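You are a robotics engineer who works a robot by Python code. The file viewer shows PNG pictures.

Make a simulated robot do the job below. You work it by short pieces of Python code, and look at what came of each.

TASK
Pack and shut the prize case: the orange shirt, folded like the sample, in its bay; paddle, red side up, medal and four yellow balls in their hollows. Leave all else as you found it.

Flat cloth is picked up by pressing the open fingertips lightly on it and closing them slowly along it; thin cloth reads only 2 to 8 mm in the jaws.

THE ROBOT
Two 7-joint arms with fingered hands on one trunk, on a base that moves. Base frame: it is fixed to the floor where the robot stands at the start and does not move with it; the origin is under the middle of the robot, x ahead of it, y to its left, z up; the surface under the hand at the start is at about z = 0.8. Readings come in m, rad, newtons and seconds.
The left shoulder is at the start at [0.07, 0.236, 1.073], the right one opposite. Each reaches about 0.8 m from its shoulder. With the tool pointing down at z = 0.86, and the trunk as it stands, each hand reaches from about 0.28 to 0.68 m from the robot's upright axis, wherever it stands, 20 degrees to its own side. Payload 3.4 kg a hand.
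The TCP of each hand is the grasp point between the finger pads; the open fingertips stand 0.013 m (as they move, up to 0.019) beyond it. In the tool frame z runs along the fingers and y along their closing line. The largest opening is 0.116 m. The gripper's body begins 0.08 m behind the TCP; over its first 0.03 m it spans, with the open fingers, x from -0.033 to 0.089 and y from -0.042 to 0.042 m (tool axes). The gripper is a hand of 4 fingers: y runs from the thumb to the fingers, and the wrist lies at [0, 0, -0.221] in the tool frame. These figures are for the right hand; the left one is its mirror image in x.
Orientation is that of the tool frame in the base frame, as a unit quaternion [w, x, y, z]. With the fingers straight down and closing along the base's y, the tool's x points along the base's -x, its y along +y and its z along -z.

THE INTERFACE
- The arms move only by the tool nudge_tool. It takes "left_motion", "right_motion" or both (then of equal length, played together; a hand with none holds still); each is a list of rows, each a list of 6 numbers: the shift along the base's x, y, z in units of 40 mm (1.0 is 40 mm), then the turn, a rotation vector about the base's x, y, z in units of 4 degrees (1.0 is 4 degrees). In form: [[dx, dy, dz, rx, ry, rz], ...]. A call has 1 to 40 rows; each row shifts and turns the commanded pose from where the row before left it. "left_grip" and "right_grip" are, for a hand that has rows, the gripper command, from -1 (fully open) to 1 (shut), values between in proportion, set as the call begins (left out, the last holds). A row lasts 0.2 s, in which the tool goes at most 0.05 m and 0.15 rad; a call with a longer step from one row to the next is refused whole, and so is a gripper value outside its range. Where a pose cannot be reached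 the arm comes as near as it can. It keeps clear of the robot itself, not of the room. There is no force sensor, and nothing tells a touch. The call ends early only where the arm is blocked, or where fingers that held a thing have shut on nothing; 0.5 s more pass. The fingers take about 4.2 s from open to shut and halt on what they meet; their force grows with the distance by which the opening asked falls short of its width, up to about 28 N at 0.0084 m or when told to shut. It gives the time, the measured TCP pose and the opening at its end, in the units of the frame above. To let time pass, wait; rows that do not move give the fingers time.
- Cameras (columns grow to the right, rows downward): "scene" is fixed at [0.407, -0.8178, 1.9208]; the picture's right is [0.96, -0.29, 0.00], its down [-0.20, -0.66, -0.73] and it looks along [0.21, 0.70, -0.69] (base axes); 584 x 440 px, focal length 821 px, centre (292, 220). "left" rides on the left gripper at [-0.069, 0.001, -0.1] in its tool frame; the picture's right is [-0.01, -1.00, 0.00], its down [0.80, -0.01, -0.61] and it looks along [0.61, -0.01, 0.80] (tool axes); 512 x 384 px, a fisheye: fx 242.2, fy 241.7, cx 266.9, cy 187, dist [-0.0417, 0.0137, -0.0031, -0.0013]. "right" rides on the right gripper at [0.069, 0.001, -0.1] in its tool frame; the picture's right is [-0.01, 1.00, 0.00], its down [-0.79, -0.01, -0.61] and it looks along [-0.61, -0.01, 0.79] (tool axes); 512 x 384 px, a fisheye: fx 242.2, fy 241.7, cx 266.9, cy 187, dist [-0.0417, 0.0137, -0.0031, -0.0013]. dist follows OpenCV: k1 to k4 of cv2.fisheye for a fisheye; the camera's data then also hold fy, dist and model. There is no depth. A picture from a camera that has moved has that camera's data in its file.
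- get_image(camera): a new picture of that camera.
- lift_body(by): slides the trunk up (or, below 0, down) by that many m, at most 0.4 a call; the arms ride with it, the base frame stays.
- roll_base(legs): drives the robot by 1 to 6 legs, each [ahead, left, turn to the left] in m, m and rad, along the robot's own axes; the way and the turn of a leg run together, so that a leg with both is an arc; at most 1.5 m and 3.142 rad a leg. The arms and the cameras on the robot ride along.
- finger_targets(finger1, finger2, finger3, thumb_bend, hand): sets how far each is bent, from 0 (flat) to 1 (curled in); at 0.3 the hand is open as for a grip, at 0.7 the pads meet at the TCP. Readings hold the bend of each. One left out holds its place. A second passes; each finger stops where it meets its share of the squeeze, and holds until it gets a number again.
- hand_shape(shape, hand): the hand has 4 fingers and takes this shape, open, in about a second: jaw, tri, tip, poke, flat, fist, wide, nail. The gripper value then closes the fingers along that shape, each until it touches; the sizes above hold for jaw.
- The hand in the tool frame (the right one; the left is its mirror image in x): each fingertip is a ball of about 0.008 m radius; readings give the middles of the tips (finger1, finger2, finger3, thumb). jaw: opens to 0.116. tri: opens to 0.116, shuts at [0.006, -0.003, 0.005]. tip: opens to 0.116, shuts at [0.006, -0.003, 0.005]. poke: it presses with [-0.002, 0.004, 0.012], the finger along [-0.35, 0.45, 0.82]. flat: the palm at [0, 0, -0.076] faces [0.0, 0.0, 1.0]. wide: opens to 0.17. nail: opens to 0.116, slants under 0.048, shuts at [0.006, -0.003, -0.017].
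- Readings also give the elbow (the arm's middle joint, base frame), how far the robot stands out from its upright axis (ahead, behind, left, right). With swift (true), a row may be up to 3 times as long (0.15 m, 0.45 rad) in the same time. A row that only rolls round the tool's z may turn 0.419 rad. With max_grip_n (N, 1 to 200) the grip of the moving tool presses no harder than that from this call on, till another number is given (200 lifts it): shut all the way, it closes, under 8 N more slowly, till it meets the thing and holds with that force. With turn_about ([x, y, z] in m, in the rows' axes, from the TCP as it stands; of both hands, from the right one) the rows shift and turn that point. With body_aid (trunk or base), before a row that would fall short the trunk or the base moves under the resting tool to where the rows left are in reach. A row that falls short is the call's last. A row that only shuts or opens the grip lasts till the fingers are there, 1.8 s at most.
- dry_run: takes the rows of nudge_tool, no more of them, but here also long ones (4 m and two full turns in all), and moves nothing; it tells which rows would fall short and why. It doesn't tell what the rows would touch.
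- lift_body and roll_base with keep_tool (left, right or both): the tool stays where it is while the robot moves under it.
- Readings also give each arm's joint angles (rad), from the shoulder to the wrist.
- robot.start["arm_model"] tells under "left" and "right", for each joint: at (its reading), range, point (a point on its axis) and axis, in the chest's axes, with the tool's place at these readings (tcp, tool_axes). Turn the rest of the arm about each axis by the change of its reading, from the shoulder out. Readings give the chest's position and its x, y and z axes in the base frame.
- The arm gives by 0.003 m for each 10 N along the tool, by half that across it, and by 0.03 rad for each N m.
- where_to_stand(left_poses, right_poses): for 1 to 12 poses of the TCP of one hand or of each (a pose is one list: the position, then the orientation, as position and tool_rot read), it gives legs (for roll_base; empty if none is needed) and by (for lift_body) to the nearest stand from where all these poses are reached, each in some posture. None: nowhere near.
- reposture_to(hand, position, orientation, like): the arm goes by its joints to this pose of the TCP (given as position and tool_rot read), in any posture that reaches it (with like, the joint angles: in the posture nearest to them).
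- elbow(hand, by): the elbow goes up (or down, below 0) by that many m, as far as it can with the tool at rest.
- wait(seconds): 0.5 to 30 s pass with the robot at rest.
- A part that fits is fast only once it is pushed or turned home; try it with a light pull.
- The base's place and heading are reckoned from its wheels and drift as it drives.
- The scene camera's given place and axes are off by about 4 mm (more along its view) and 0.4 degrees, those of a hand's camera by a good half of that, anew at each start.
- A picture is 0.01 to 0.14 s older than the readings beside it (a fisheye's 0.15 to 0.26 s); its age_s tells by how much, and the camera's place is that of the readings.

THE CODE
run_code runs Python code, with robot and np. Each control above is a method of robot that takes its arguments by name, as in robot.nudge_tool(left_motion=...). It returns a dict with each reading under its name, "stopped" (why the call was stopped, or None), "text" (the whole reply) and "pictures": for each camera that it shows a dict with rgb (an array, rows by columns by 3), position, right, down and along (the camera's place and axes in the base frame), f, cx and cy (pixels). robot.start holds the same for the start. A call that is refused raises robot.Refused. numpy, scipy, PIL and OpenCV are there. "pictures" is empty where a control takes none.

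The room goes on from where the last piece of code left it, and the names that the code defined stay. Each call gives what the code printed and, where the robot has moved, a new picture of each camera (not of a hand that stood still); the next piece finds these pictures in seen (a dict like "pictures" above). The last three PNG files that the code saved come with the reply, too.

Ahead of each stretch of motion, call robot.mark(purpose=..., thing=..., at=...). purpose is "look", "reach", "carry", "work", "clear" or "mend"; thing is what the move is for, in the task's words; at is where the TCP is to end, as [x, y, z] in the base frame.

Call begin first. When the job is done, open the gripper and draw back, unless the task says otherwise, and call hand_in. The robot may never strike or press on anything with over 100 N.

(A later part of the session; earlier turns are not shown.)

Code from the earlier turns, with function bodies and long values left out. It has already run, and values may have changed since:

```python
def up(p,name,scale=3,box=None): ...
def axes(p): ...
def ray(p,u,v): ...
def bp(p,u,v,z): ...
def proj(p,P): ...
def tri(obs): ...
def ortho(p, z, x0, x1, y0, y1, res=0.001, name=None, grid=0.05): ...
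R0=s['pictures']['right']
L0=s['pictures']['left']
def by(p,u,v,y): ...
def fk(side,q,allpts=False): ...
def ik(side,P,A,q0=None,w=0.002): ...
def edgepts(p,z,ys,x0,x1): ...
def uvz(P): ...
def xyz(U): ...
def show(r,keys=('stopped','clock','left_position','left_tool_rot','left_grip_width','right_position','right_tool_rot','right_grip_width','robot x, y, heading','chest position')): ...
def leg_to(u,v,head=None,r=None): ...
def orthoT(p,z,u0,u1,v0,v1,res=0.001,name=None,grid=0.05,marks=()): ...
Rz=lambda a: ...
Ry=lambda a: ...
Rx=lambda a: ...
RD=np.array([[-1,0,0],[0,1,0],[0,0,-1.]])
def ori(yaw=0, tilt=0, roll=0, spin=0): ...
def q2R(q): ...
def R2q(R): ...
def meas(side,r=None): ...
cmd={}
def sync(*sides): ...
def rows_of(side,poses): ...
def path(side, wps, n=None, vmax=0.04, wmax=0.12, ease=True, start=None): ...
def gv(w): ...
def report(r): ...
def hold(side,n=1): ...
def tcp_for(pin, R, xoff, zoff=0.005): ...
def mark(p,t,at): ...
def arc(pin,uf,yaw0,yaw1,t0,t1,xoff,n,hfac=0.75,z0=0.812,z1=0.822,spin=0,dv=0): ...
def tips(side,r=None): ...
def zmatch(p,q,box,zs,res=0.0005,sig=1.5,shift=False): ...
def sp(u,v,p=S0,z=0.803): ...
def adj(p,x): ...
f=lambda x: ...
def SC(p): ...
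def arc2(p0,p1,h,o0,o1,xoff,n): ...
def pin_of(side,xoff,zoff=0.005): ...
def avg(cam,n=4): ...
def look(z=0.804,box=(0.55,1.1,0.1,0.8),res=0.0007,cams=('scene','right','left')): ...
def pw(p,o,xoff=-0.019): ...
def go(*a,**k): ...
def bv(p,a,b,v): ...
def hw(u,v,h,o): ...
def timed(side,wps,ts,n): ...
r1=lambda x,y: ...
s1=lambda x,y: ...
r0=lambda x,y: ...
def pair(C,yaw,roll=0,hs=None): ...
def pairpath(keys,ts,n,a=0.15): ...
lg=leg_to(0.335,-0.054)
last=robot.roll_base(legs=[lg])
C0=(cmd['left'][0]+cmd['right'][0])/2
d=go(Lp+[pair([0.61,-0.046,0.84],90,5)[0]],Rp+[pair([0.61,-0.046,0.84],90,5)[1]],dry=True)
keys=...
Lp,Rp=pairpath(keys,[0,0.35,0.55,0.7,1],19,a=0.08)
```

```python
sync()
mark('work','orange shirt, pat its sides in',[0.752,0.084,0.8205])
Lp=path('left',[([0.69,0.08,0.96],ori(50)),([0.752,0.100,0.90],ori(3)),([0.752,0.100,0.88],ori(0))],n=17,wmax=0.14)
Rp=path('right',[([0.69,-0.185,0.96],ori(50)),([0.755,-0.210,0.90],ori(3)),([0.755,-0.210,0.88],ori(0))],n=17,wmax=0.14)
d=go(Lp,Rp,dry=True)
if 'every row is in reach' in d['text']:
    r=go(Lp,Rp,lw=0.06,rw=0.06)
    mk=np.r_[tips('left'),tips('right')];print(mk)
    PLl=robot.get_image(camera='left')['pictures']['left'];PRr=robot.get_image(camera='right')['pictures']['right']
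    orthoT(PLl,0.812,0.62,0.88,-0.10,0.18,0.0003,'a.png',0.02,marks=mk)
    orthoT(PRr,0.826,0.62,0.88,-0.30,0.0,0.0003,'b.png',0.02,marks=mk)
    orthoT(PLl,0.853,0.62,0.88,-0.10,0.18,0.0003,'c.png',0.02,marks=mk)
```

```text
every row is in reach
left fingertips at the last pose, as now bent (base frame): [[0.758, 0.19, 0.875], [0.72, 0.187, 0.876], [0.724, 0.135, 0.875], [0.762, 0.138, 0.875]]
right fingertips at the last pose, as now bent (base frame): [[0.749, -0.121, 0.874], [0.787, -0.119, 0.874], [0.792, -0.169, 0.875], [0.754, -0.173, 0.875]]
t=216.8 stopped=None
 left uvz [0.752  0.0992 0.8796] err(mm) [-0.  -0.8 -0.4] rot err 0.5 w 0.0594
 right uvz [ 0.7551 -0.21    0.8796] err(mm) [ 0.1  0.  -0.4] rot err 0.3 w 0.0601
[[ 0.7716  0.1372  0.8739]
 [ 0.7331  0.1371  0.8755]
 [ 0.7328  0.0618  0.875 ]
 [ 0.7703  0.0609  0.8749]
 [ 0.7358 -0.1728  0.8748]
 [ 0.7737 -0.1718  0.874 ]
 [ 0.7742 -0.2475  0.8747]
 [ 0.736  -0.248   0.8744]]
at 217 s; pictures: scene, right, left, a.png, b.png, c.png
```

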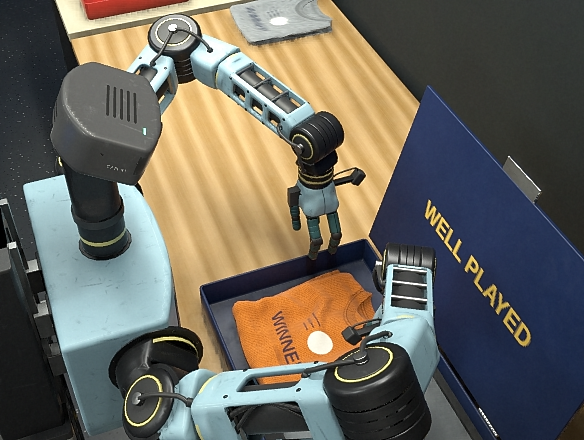

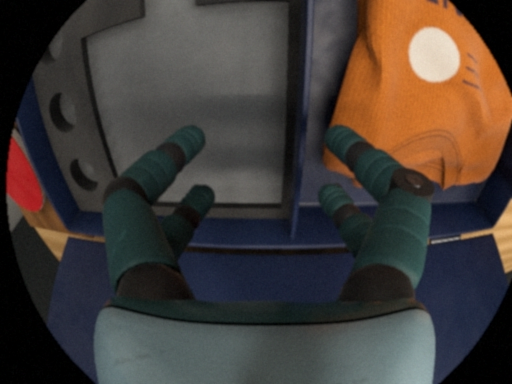

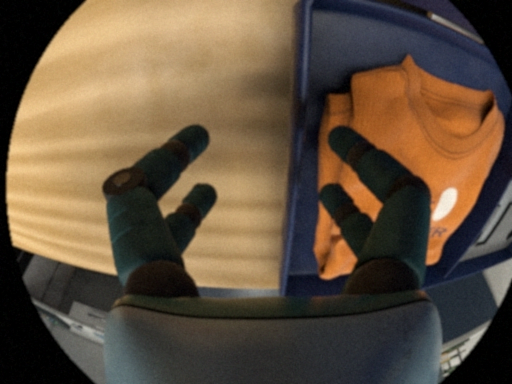

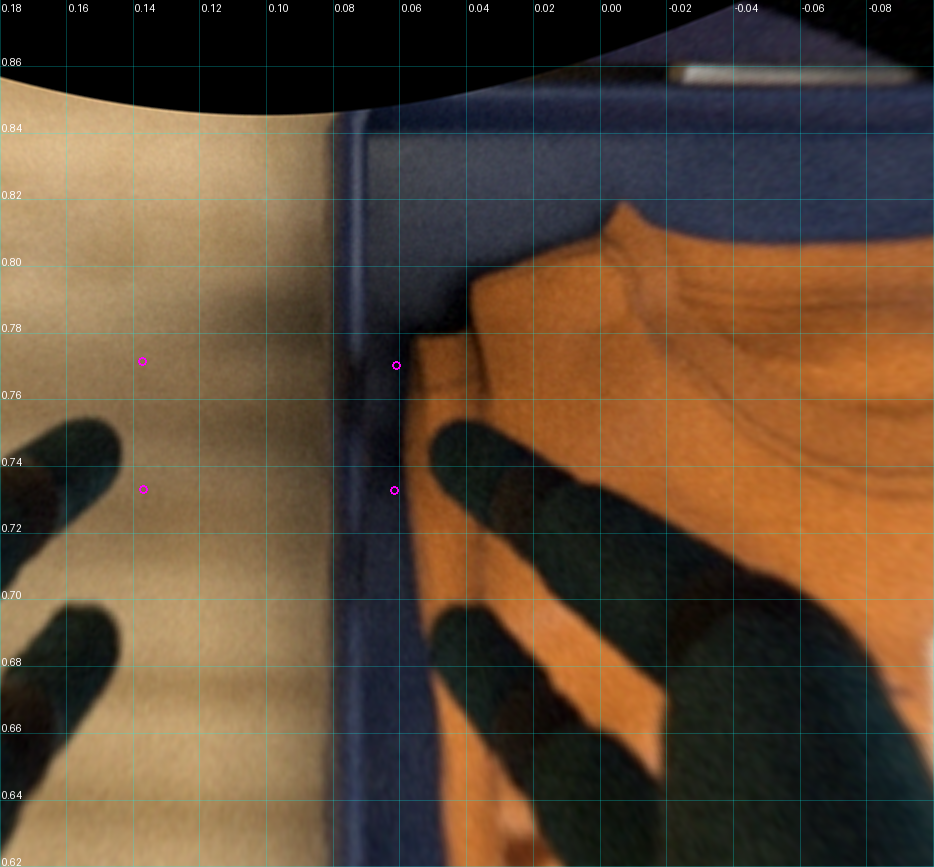

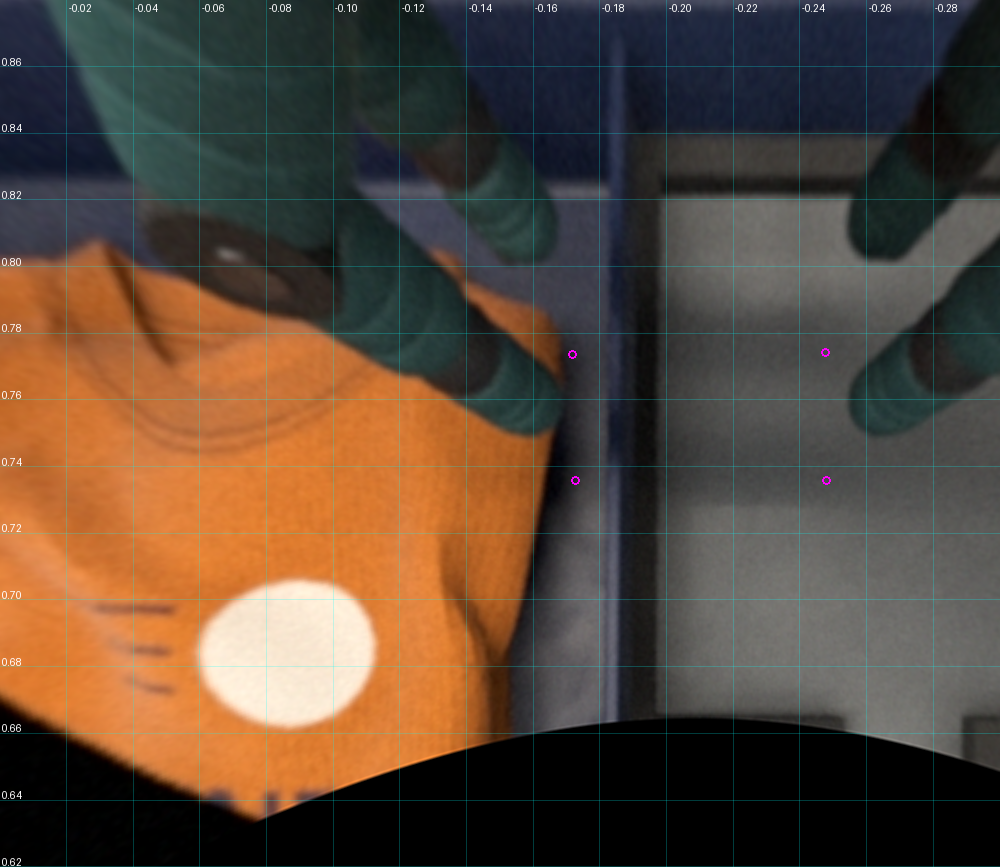

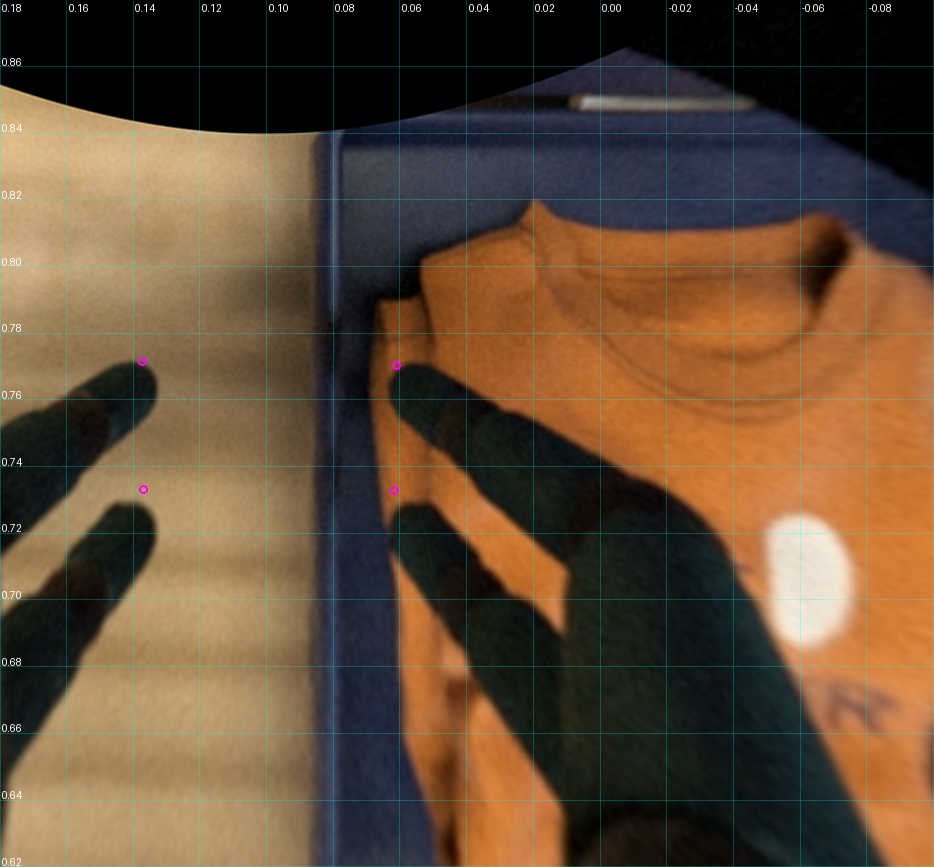

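```python
def tp(p,o,y): return (np.asarray(p,float)-o@np.array([0,y,0.005]),o)
oLr=Rx(22)@RD
ts=[0.16,0.38,0.46,0.72,0.8,1]
Lw=[tp([0.748,0.064,0.868],Rx(15)@RD,-0.038),tp([0.746,0.0665,0.824],oLr,-0.038),tp([0.746,0.066,0.8178],oLr,-0.038),tp([0.746,0.043,0.8178],oLr,-0.038),tp([0.746,0.048,0.826],oLr,-0.038),tp([0.735,0.056,0.90],Rx(15)@RD,-0.038)]
Rw=[tp([0.754,-0.172,0.865],RD,0.038),tp([0.754,-0.1725,0.828],RD,0.038),tp([0.754,-0.172,0.825],RD,0.038),tp([0.754,-0.153,0.825],RD,0.038),tp([0.754,-0.158,0.832],RD,0.038),tp([0.74,-0.165,0.91],RD,0.038)]
Lp=timed('left',Lw,ts,26);Rp=timed('right',Rw,ts,26)
d=go(Lp,Rp,dry=True)
if 'every row is in reach' in d['text']:
    r=go(Lp,Rp)
    look(z=0.822,box=(0.52,0.88,-0.24,0.12),res=0.0004)
```

```text
every row is in reach
left fingertips at the last pose, as now bent (base frame): [[0.741, 0.192, 0.92], [0.703, 0.188, 0.921], [0.709, 0.115, 0.9], [0.747, 0.119, 0.9]]
right fingertips at the last pose, as now bent (base frame): [[0.732, -0.104, 0.91], [0.77, -0.1, 0.91], [0.777, -0.175, 0.91], [0.739, -0.179, 0.91]]
t=222.5 stopped=None
 left uvz [0.7346 0.0904 0.9151] err(mm) [-0.4 -1.   0.4] rot err 0.4 w 0.0594
 right uvz [ 0.7402 -0.2027  0.9145] err(mm) [ 0.2  0.3 -0.5] rot err 0.5 w 0.0601
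at 223 s; pictures: scene, right, left, a.png, b.png, c.png
```

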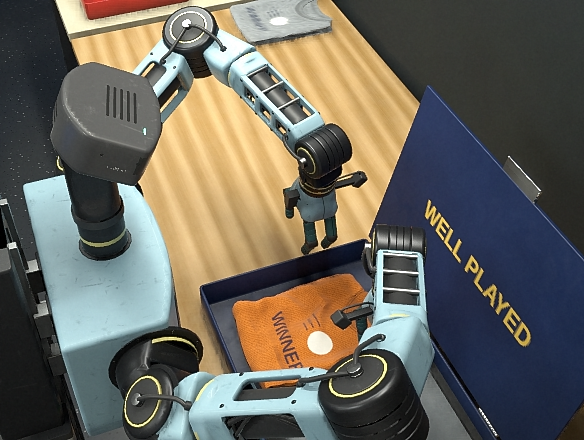

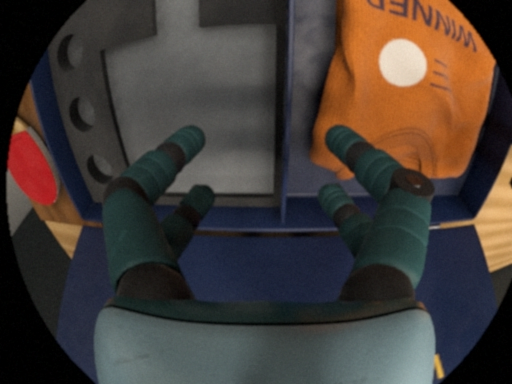

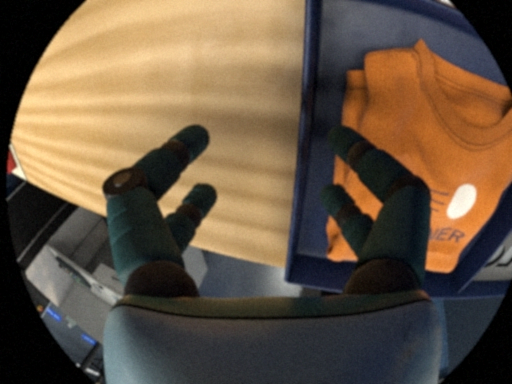

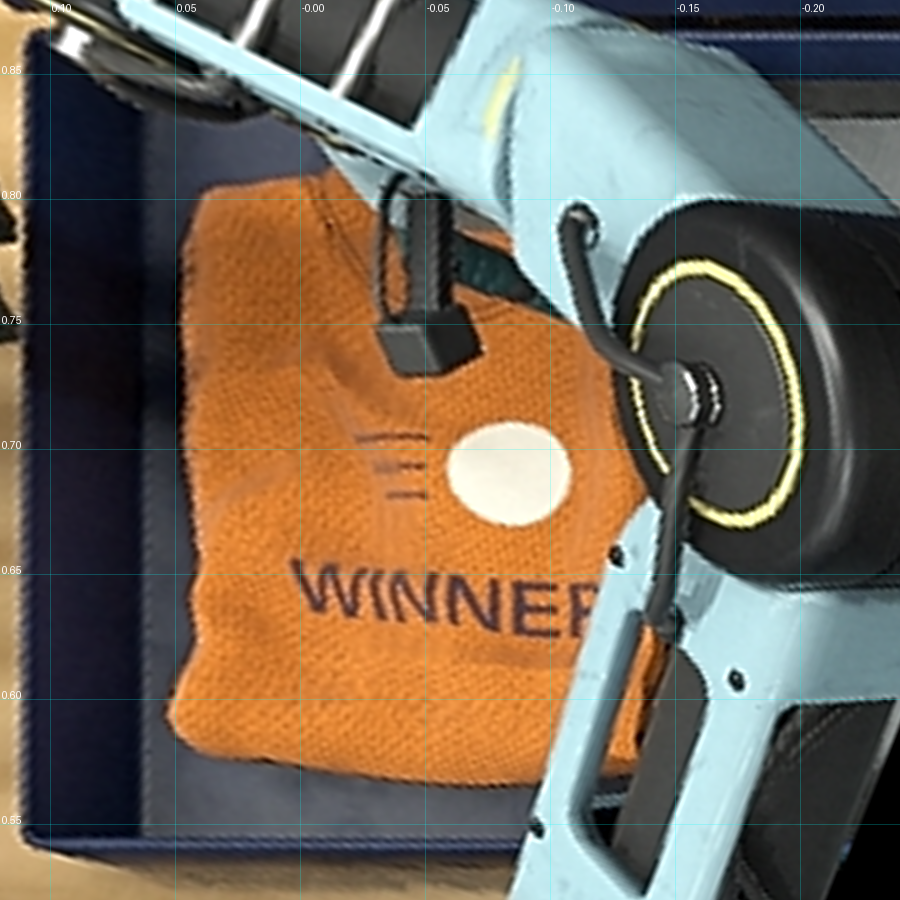

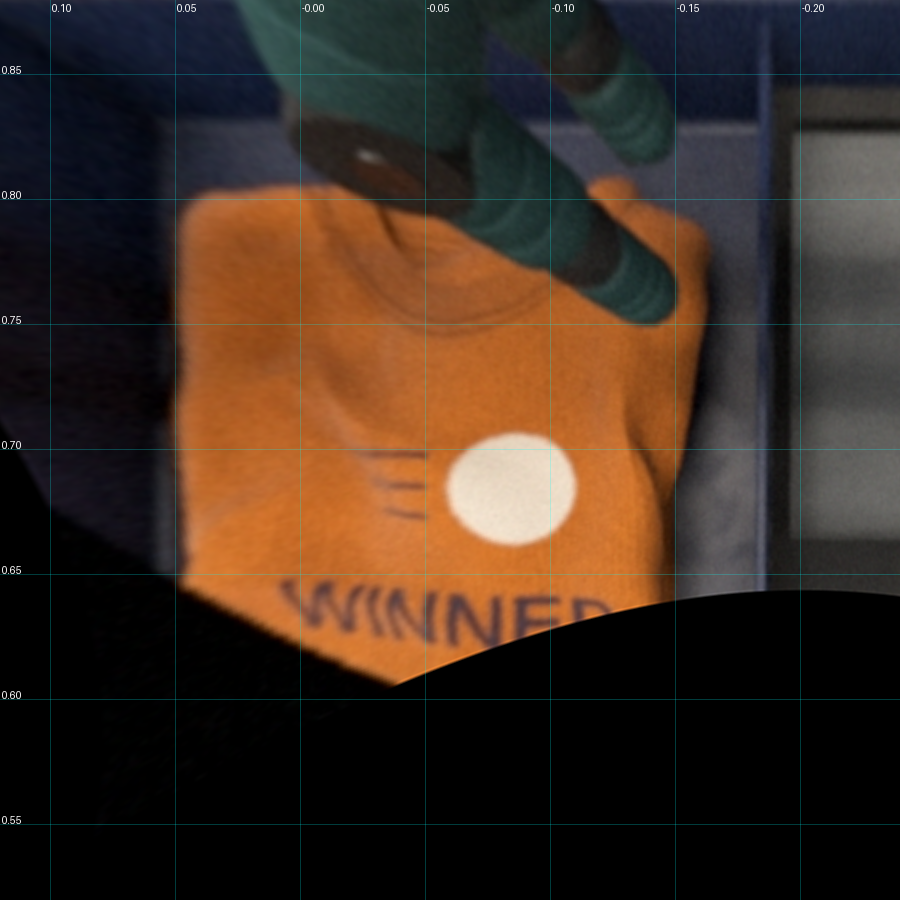

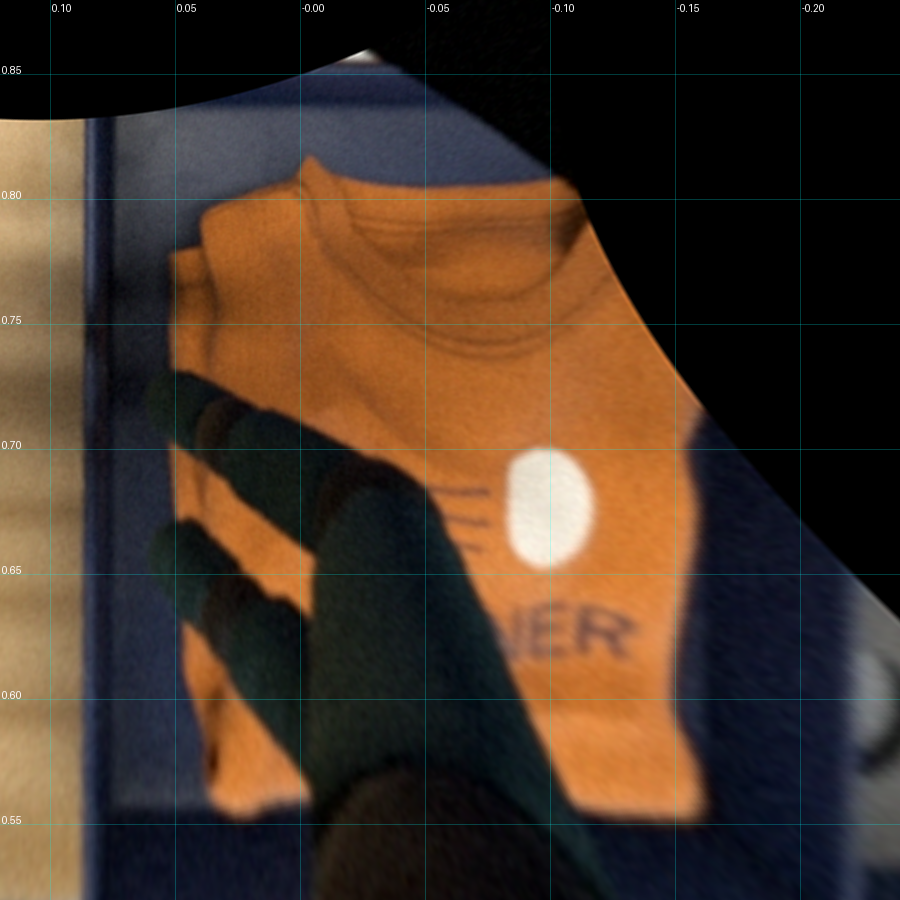

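```python
oLr=Rx(28)@RD
ts=[0.2,0.36,0.44,0.72,0.8,1]
Lw=[tp([0.744,0.063,0.86],Rx(24)@RD,-0.038),tp([0.744,0.063,0.824],oLr,-0.038),tp([0.744,0.062,0.8175],oLr,-0.038),tp([0.744,0.031,0.8175],oLr,-0.038),tp([0.744,0.036,0.83],oLr,-0.038),tp([0.735,0.05,0.92],Rx(15)@RD,-0.038)]
Rw=[tp([0.754,-0.172,0.86],RD,0.038),tp([0.754,-0.172,0.827],RD,0.038),tp([0.754,-0.171,0.823],RD,0.038),tp([0.754,-0.141,0.822],RD,0.038),tp([0.754,-0.147,0.832],RD,0.038),tp([0.73,-0.17,0.93],RD,0.038)]
Lp=timed('left',Lw,ts,26);Rp=timed('right',Rw,ts,26)
d=go(Lp,Rp,dry=True)
if 'every row is in reach' in d['text']:
    r=go(Lp,Rp)
    look(z=0.822,box=(0.52,0.88,-0.24,0.12),res=0.0004)
```

```text
every row is in reach
left fingertips at the last pose, as now bent (base frame): [[0.741, 0.186, 0.94], [0.703, 0.182, 0.941], [0.709, 0.109, 0.921], [0.747, 0.113, 0.92]]
right fingertips at the last pose, as now bent (base frame): [[0.723, -0.11, 0.93], [0.761, -0.106, 0.93], [0.767, -0.181, 0.93], [0.73, -0.185, 0.93]]
t=228.3 stopped=None
 left uvz [0.7345 0.0844 0.9346] err(mm) [-0.5 -1.  -0.1] rot err 0.5 w 0.0601
 right uvz [ 0.7303 -0.2079  0.9351] err(mm) [0.3 0.1 0.1] rot err 0.5 w 0.0601
at 228 s; pictures: scene, right, left, a.png, b.png, c.png
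```

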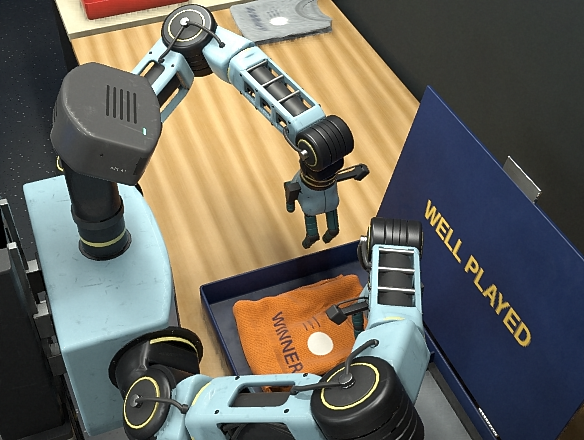

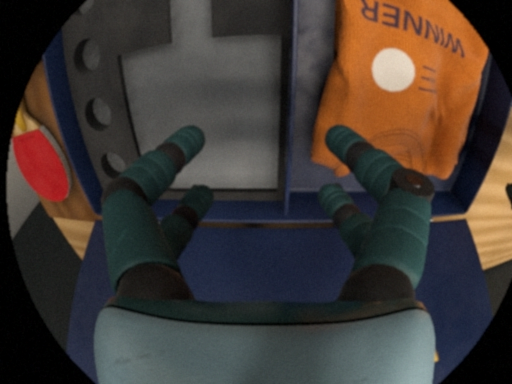

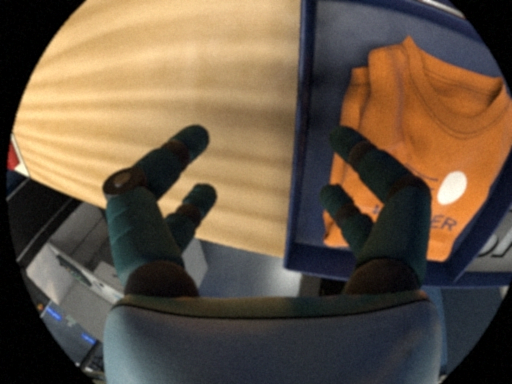

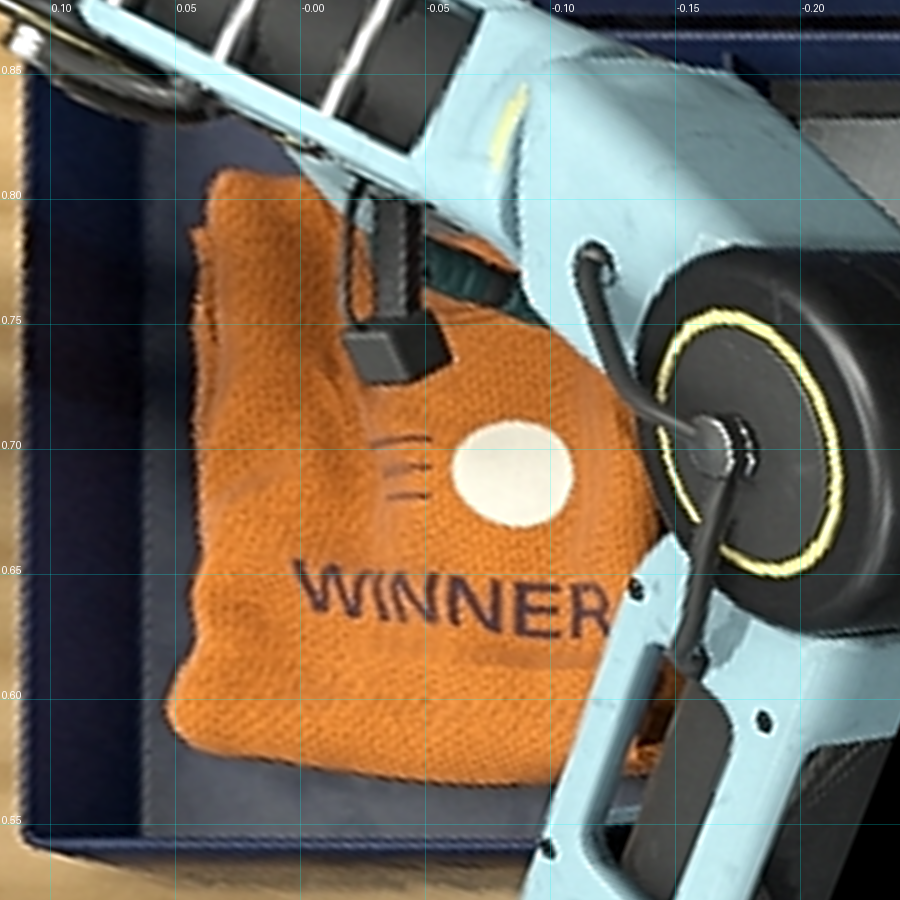

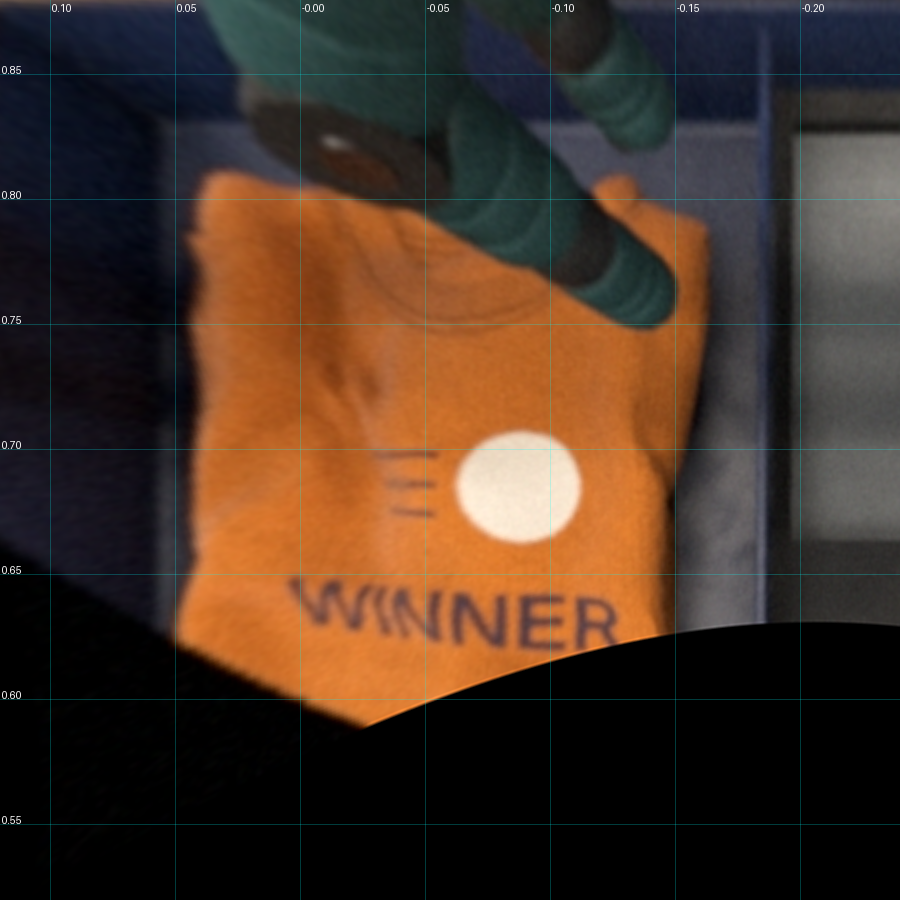

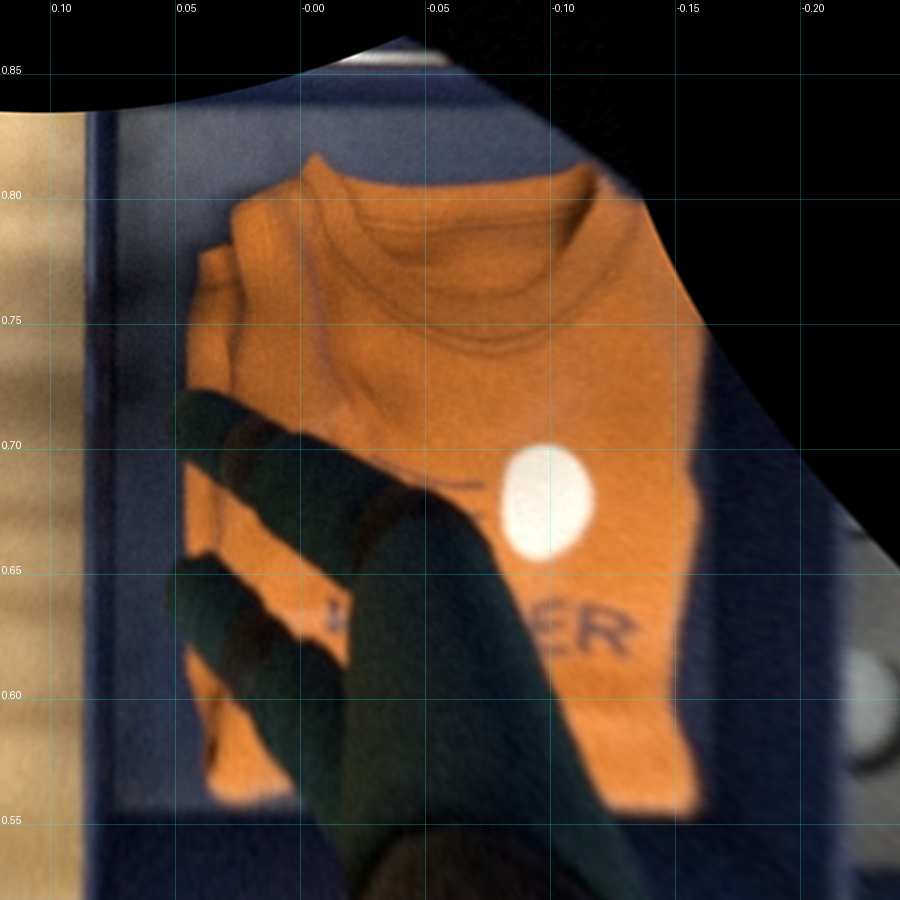

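```python
for a,b in [(255,30),(262,150),(300,300),(345,420)]: print('floor/wall',uvz(bp(R0,a/3,b/3,0)))
for a,b in [(1190,170),(1170,260),(1150,355),(1030,360),(1270,480)]: print('L floor',uvz(bp(L0,a/2.5,b/2.5,0)))
for n,(a,b) in dict(b1=(353,171),b2=(268,191),b3=(192,209),b4=(123,230)).items(): print(n,uvz(bp(R0,90+a/4.5,60+b/4.5,0.828)))
for n,(a,b) in dict(h1=(570,243),h2=(595,377),h3=(620,494),h4=(641,598),medh=(937,232),neck1=(785,198),neck2=(872,193)).items(): print(n,uvz(bp(R0,90+a/4.5,60+b/4.5,0.82)))
print('medal',uvz(bp(R0,90+373/4.5,60+330/4.5,0.815)))
orthoT(R0,0.812,0.45,0.95,-0.75,-0.15,0.0005,'a.png');
```

```text
floor/wall [-0.0421 -1.3411  0.    ]
floor/wall [ 0.2403 -1.3767  0.    ]
floor/wall [ 0.6039 -1.3773  0.    ]
floor/wall [ 0.9115 -1.3652  0.    ]
L floor [ 0.4034 -1.3992  0.    ]
L floor [ 0.1063 -1.3727  0.    ]
L floor [-0.2226 -1.3907  0.    ]
L floor [-0.2509 -0.8776  0.    ]
L floor [-0.8549 -2.7216  0.    ]
b1 [ 0.5311 -0.4884  0.828 ]
b2 [ 0.5313 -0.5356  0.828 ]
b3 [ 0.5304 -0.5817  0.828 ]
b4 [ 0.5312 -0.6284  0.828 ]
h1 [ 0.5872 -0.3936  0.82  ]
h2 [ 0.6589 -0.3944  0.82  ]
h3 [ 0.7287 -0.3943  0.82  ]
h4 [ 0.799  -0.3957  0.82  ]
medh [ 0.5992 -0.2245  0.82  ]
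neck1 [ 0.5771 -0.2922  0.82  ]
neck2 [ 0.578  -0.2531  0.82  ]
medal [ 0.6189 -0.5062  0.815 ]
at 228 s; pictures: a.png
```

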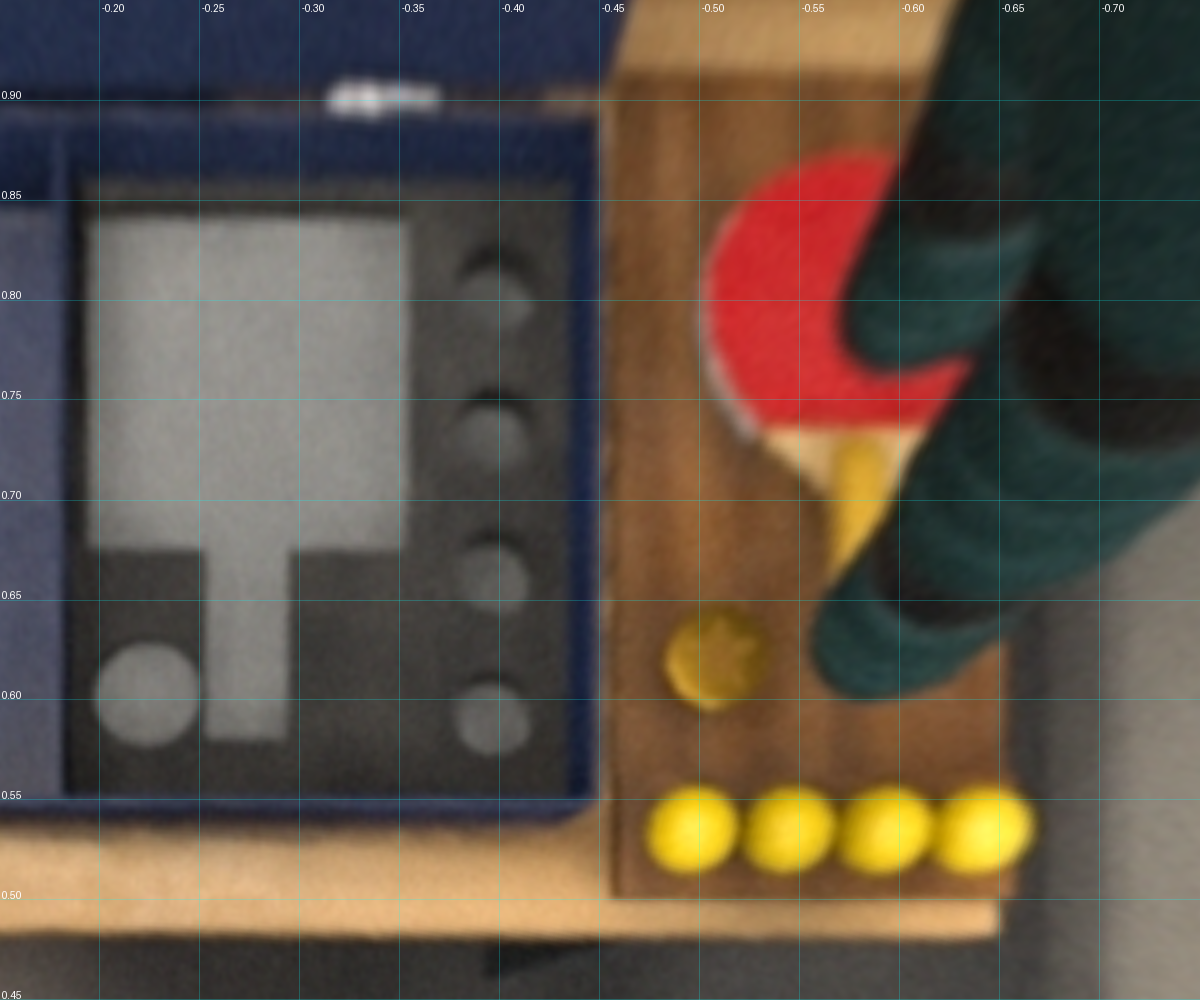

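```python
mark('reach','paddle',[0.70,-0.577,0.825])
lg=leg_to(0.22,-0.20);print(lg)
last=robot.roll_base(legs=[lg]);sync();report(last);print(last['robot x, y, heading'])
Rp=path('right',[([0.66,-0.48,0.96],RD),([0.68,-0.575,0.93],RD)],n=10)
Lp=path('left',[([0.55,0.10,0.99],Rx(5)@RD),([0.50,0.20,1.0],RD)],n=10)
d=go(Lp,Rp,dry=True)
if 'every row is in reach' in d['text']:
    Pa=robot.get_image(camera='right')['pictures']['right']
    r=go(Lp,Rp,rw=0.06)
    Pb=robot.get_image(camera='right')['pictures']['right']
    orthoT(Pa,0.815,0.48,0.92,-0.70,-0.15,0.0005,'a.png')
    orthoT(Pb,0.815,0.48,0.92,-0.70,-0.35,0.0004,'b.png')
    up(Pb,'c.png',2.5)
```

```text
[-0.11025807548717803, -0.15283209299290684, 0.006648468721724976]
t=230.5 stopped=None
 left uvz [ 0.6276 -0.0609  0.9348] err(mm) [0. 0. 0.] rot err 0.0 w 0.0601
 right uvz [ 0.6247 -0.3534  0.9348] err(mm) [0. 0. 0.] rot err 0.0 w 0.0601
[0.2369, -0.1834, 0.084]
every row is in reach
left fingertips at the last pose, as now bent (base frame): [[0.497, 0.281, 0.995], [0.459, 0.277, 0.996], [0.465, 0.202, 0.996], [0.503, 0.205, 0.995]]
right fingertips at the last pose, as now bent (base frame): [[0.704, -0.481, 0.925], [0.742, -0.476, 0.925], [0.748, -0.552, 0.925], [0.71, -0.555, 0.925]]
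t=233.4 stopped=None
 left uvz [0.4991 0.1994 1.0001] err(mm) [-0.9 -0.6  0.1] rot err 0.1 w 0.0601
 right uvz [ 0.6795 -0.5753  0.93  ] err(mm) [-0.5 -0.3  0. ] rot err 0.2 w 0.0601
at 233 s; pictures: scene, right, left, a.png, b.png, c.png
```

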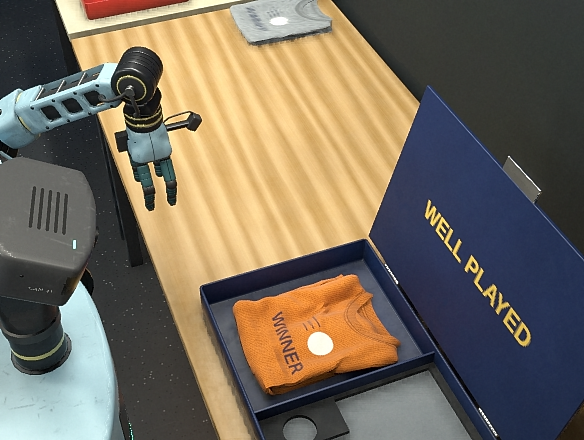

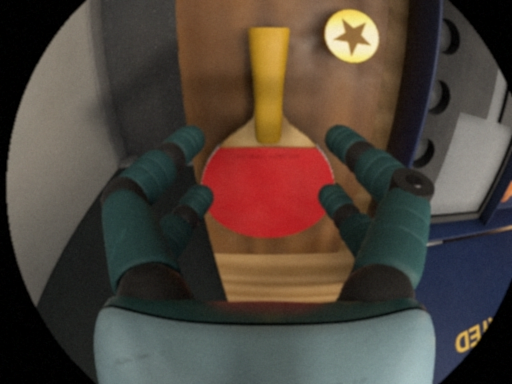

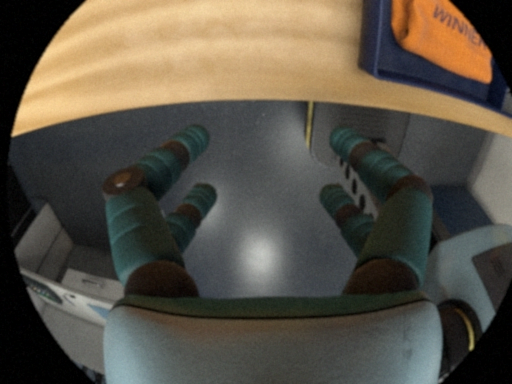

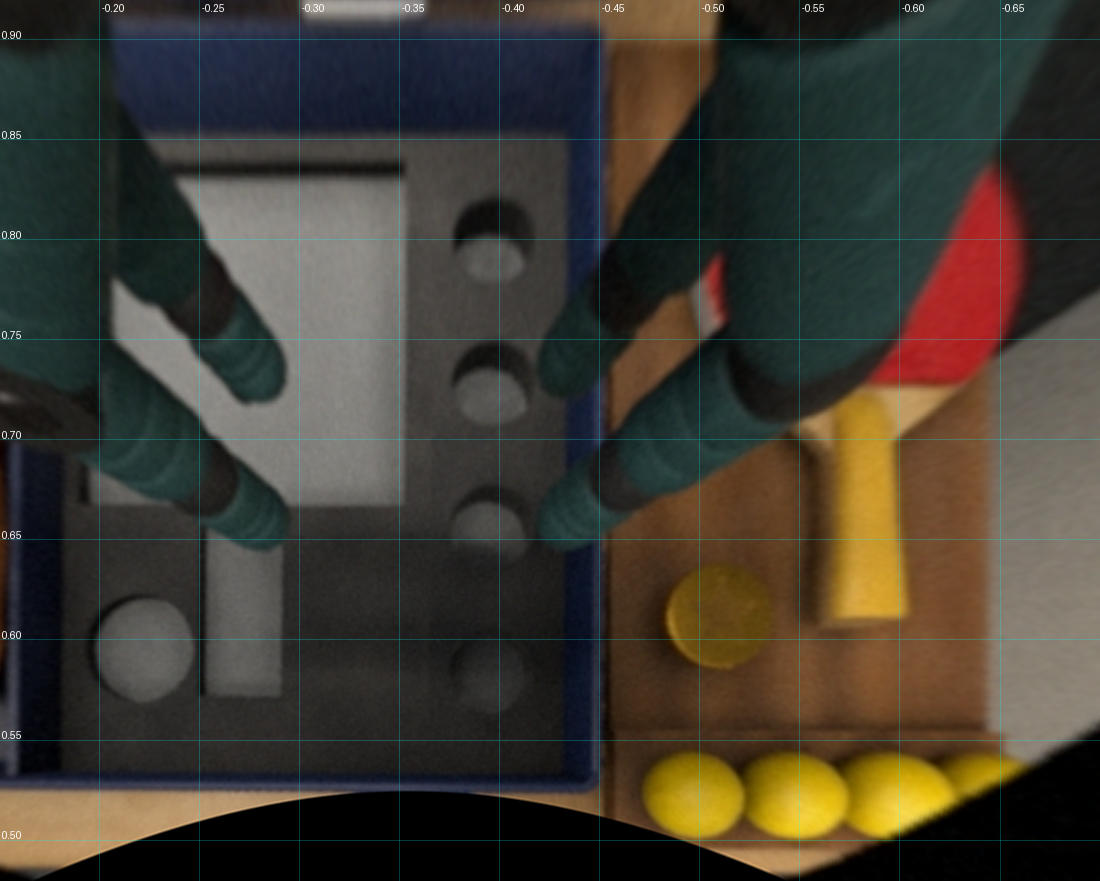

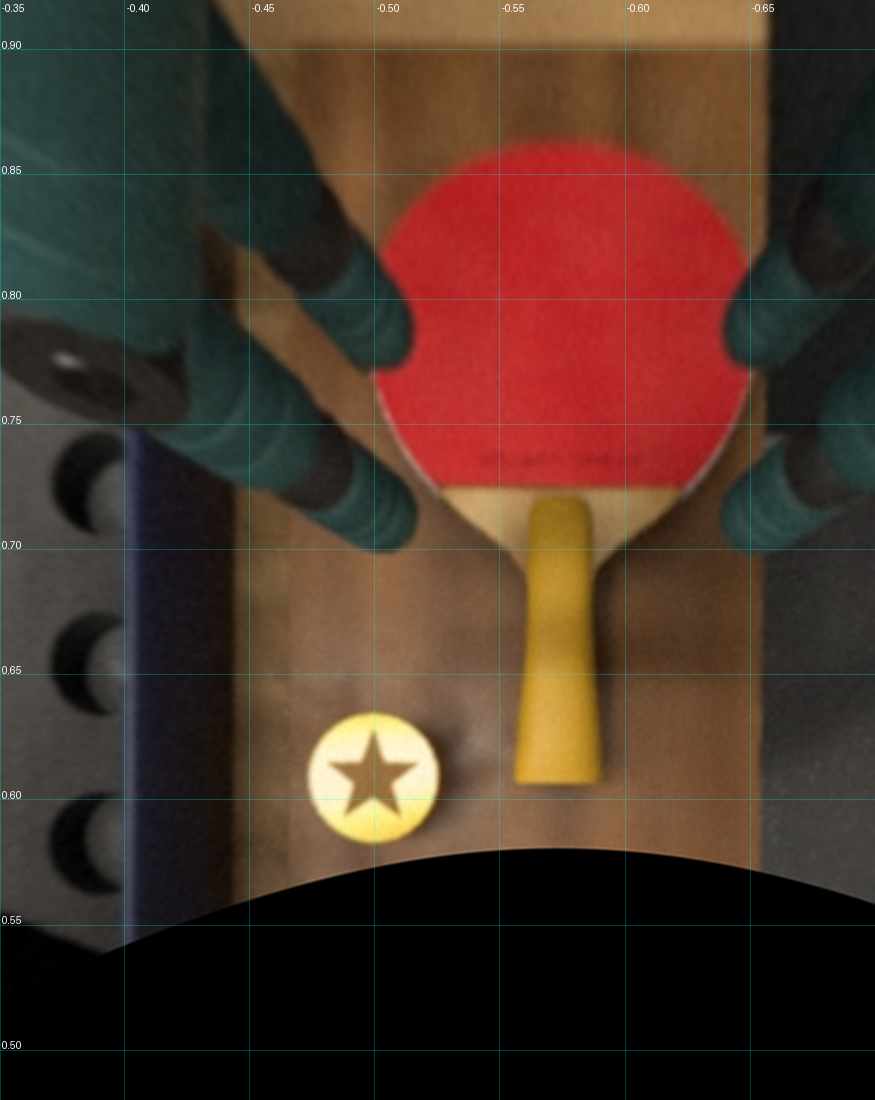

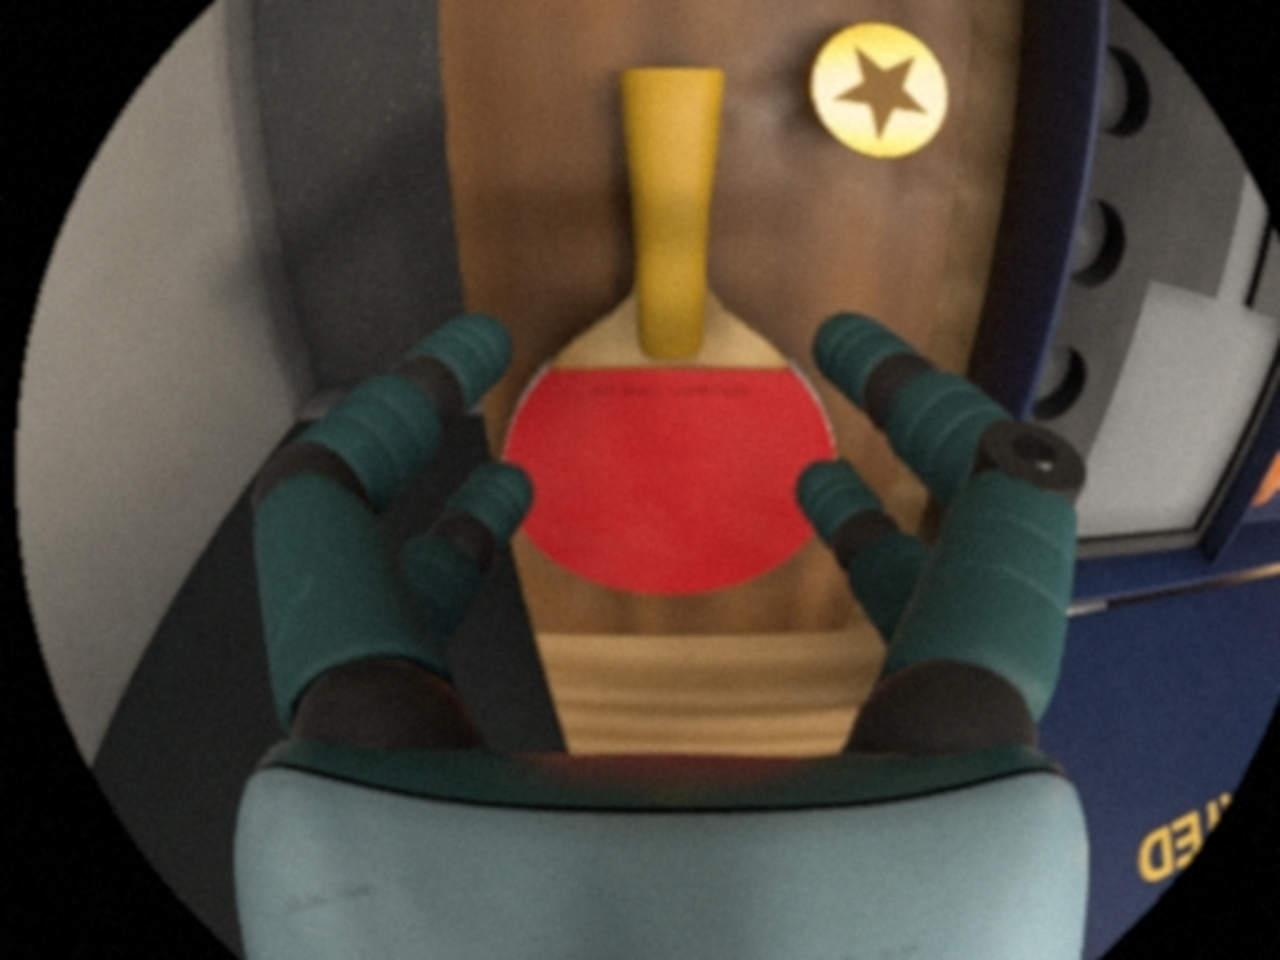

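```python
def ob(p,u,v,z): 
    a,b=proj(p,xyz([u,v,z]));return (p,a,b)
orthoT(Pa,0.822,0.56,0.88,-0.68,-0.44,0.0003,'a.png',0.02)
orthoT(Pb,0.822,0.56,0.88,-0.68,-0.44,0.0003,'b.png',0.02)
orthoT(Pa,0.82,0.52,0.88,-0.46,-0.16,0.0003,'c.png',0.02)
zs=np.arange(0.80,0.845,0.0005)
def zm(p,q,box,ch=lambda I:I[...,0]-I[...,1]):
    out=[]
    for z in zs:
        A=orthoT(p,z,*box,0.0005).astype(np.float32);B=orthoT(q,z,*box,0.0005).astype(np.float32)
        out.append(np.corrcoef(ch(A).ravel(),ch(B).ravel())[0,1])
    i=int(np.argmax(out));return round(float(zs[i]),4),round(float(out[i]),3)
print('rubber corner',zm(Pa,Pb,(0.715,0.76,-0.65,-0.61)))
print('handle end',zm(Pa,Pb,(0.60,0.68,-0.61,-0.575),lambda I:I[...,1]-I[...,2]))
print('ball hollow',zm(Pa,Pb,(0.63,0.68,-0.39,-0.36),lambda I:I[...,1]))
print('paddle hollow',zm(Pa,Pb,(0.66,0.70,-0.365,-0.33),lambda I:I[...,1]))
print(uvz(Pa['position']),uvz(Pb['position']))
```

```text
rubber corner (0.8225, 0.976)
handle end (0.828, 0.976)
ball hollow (0.805, 0.293)
paddle hollow (0.82, 0.977)
[ 0.5563 -0.3528  1.036 ] [ 0.6106 -0.5747  1.0309]
at 233 s; pictures: a.png, b.png, c.png
```

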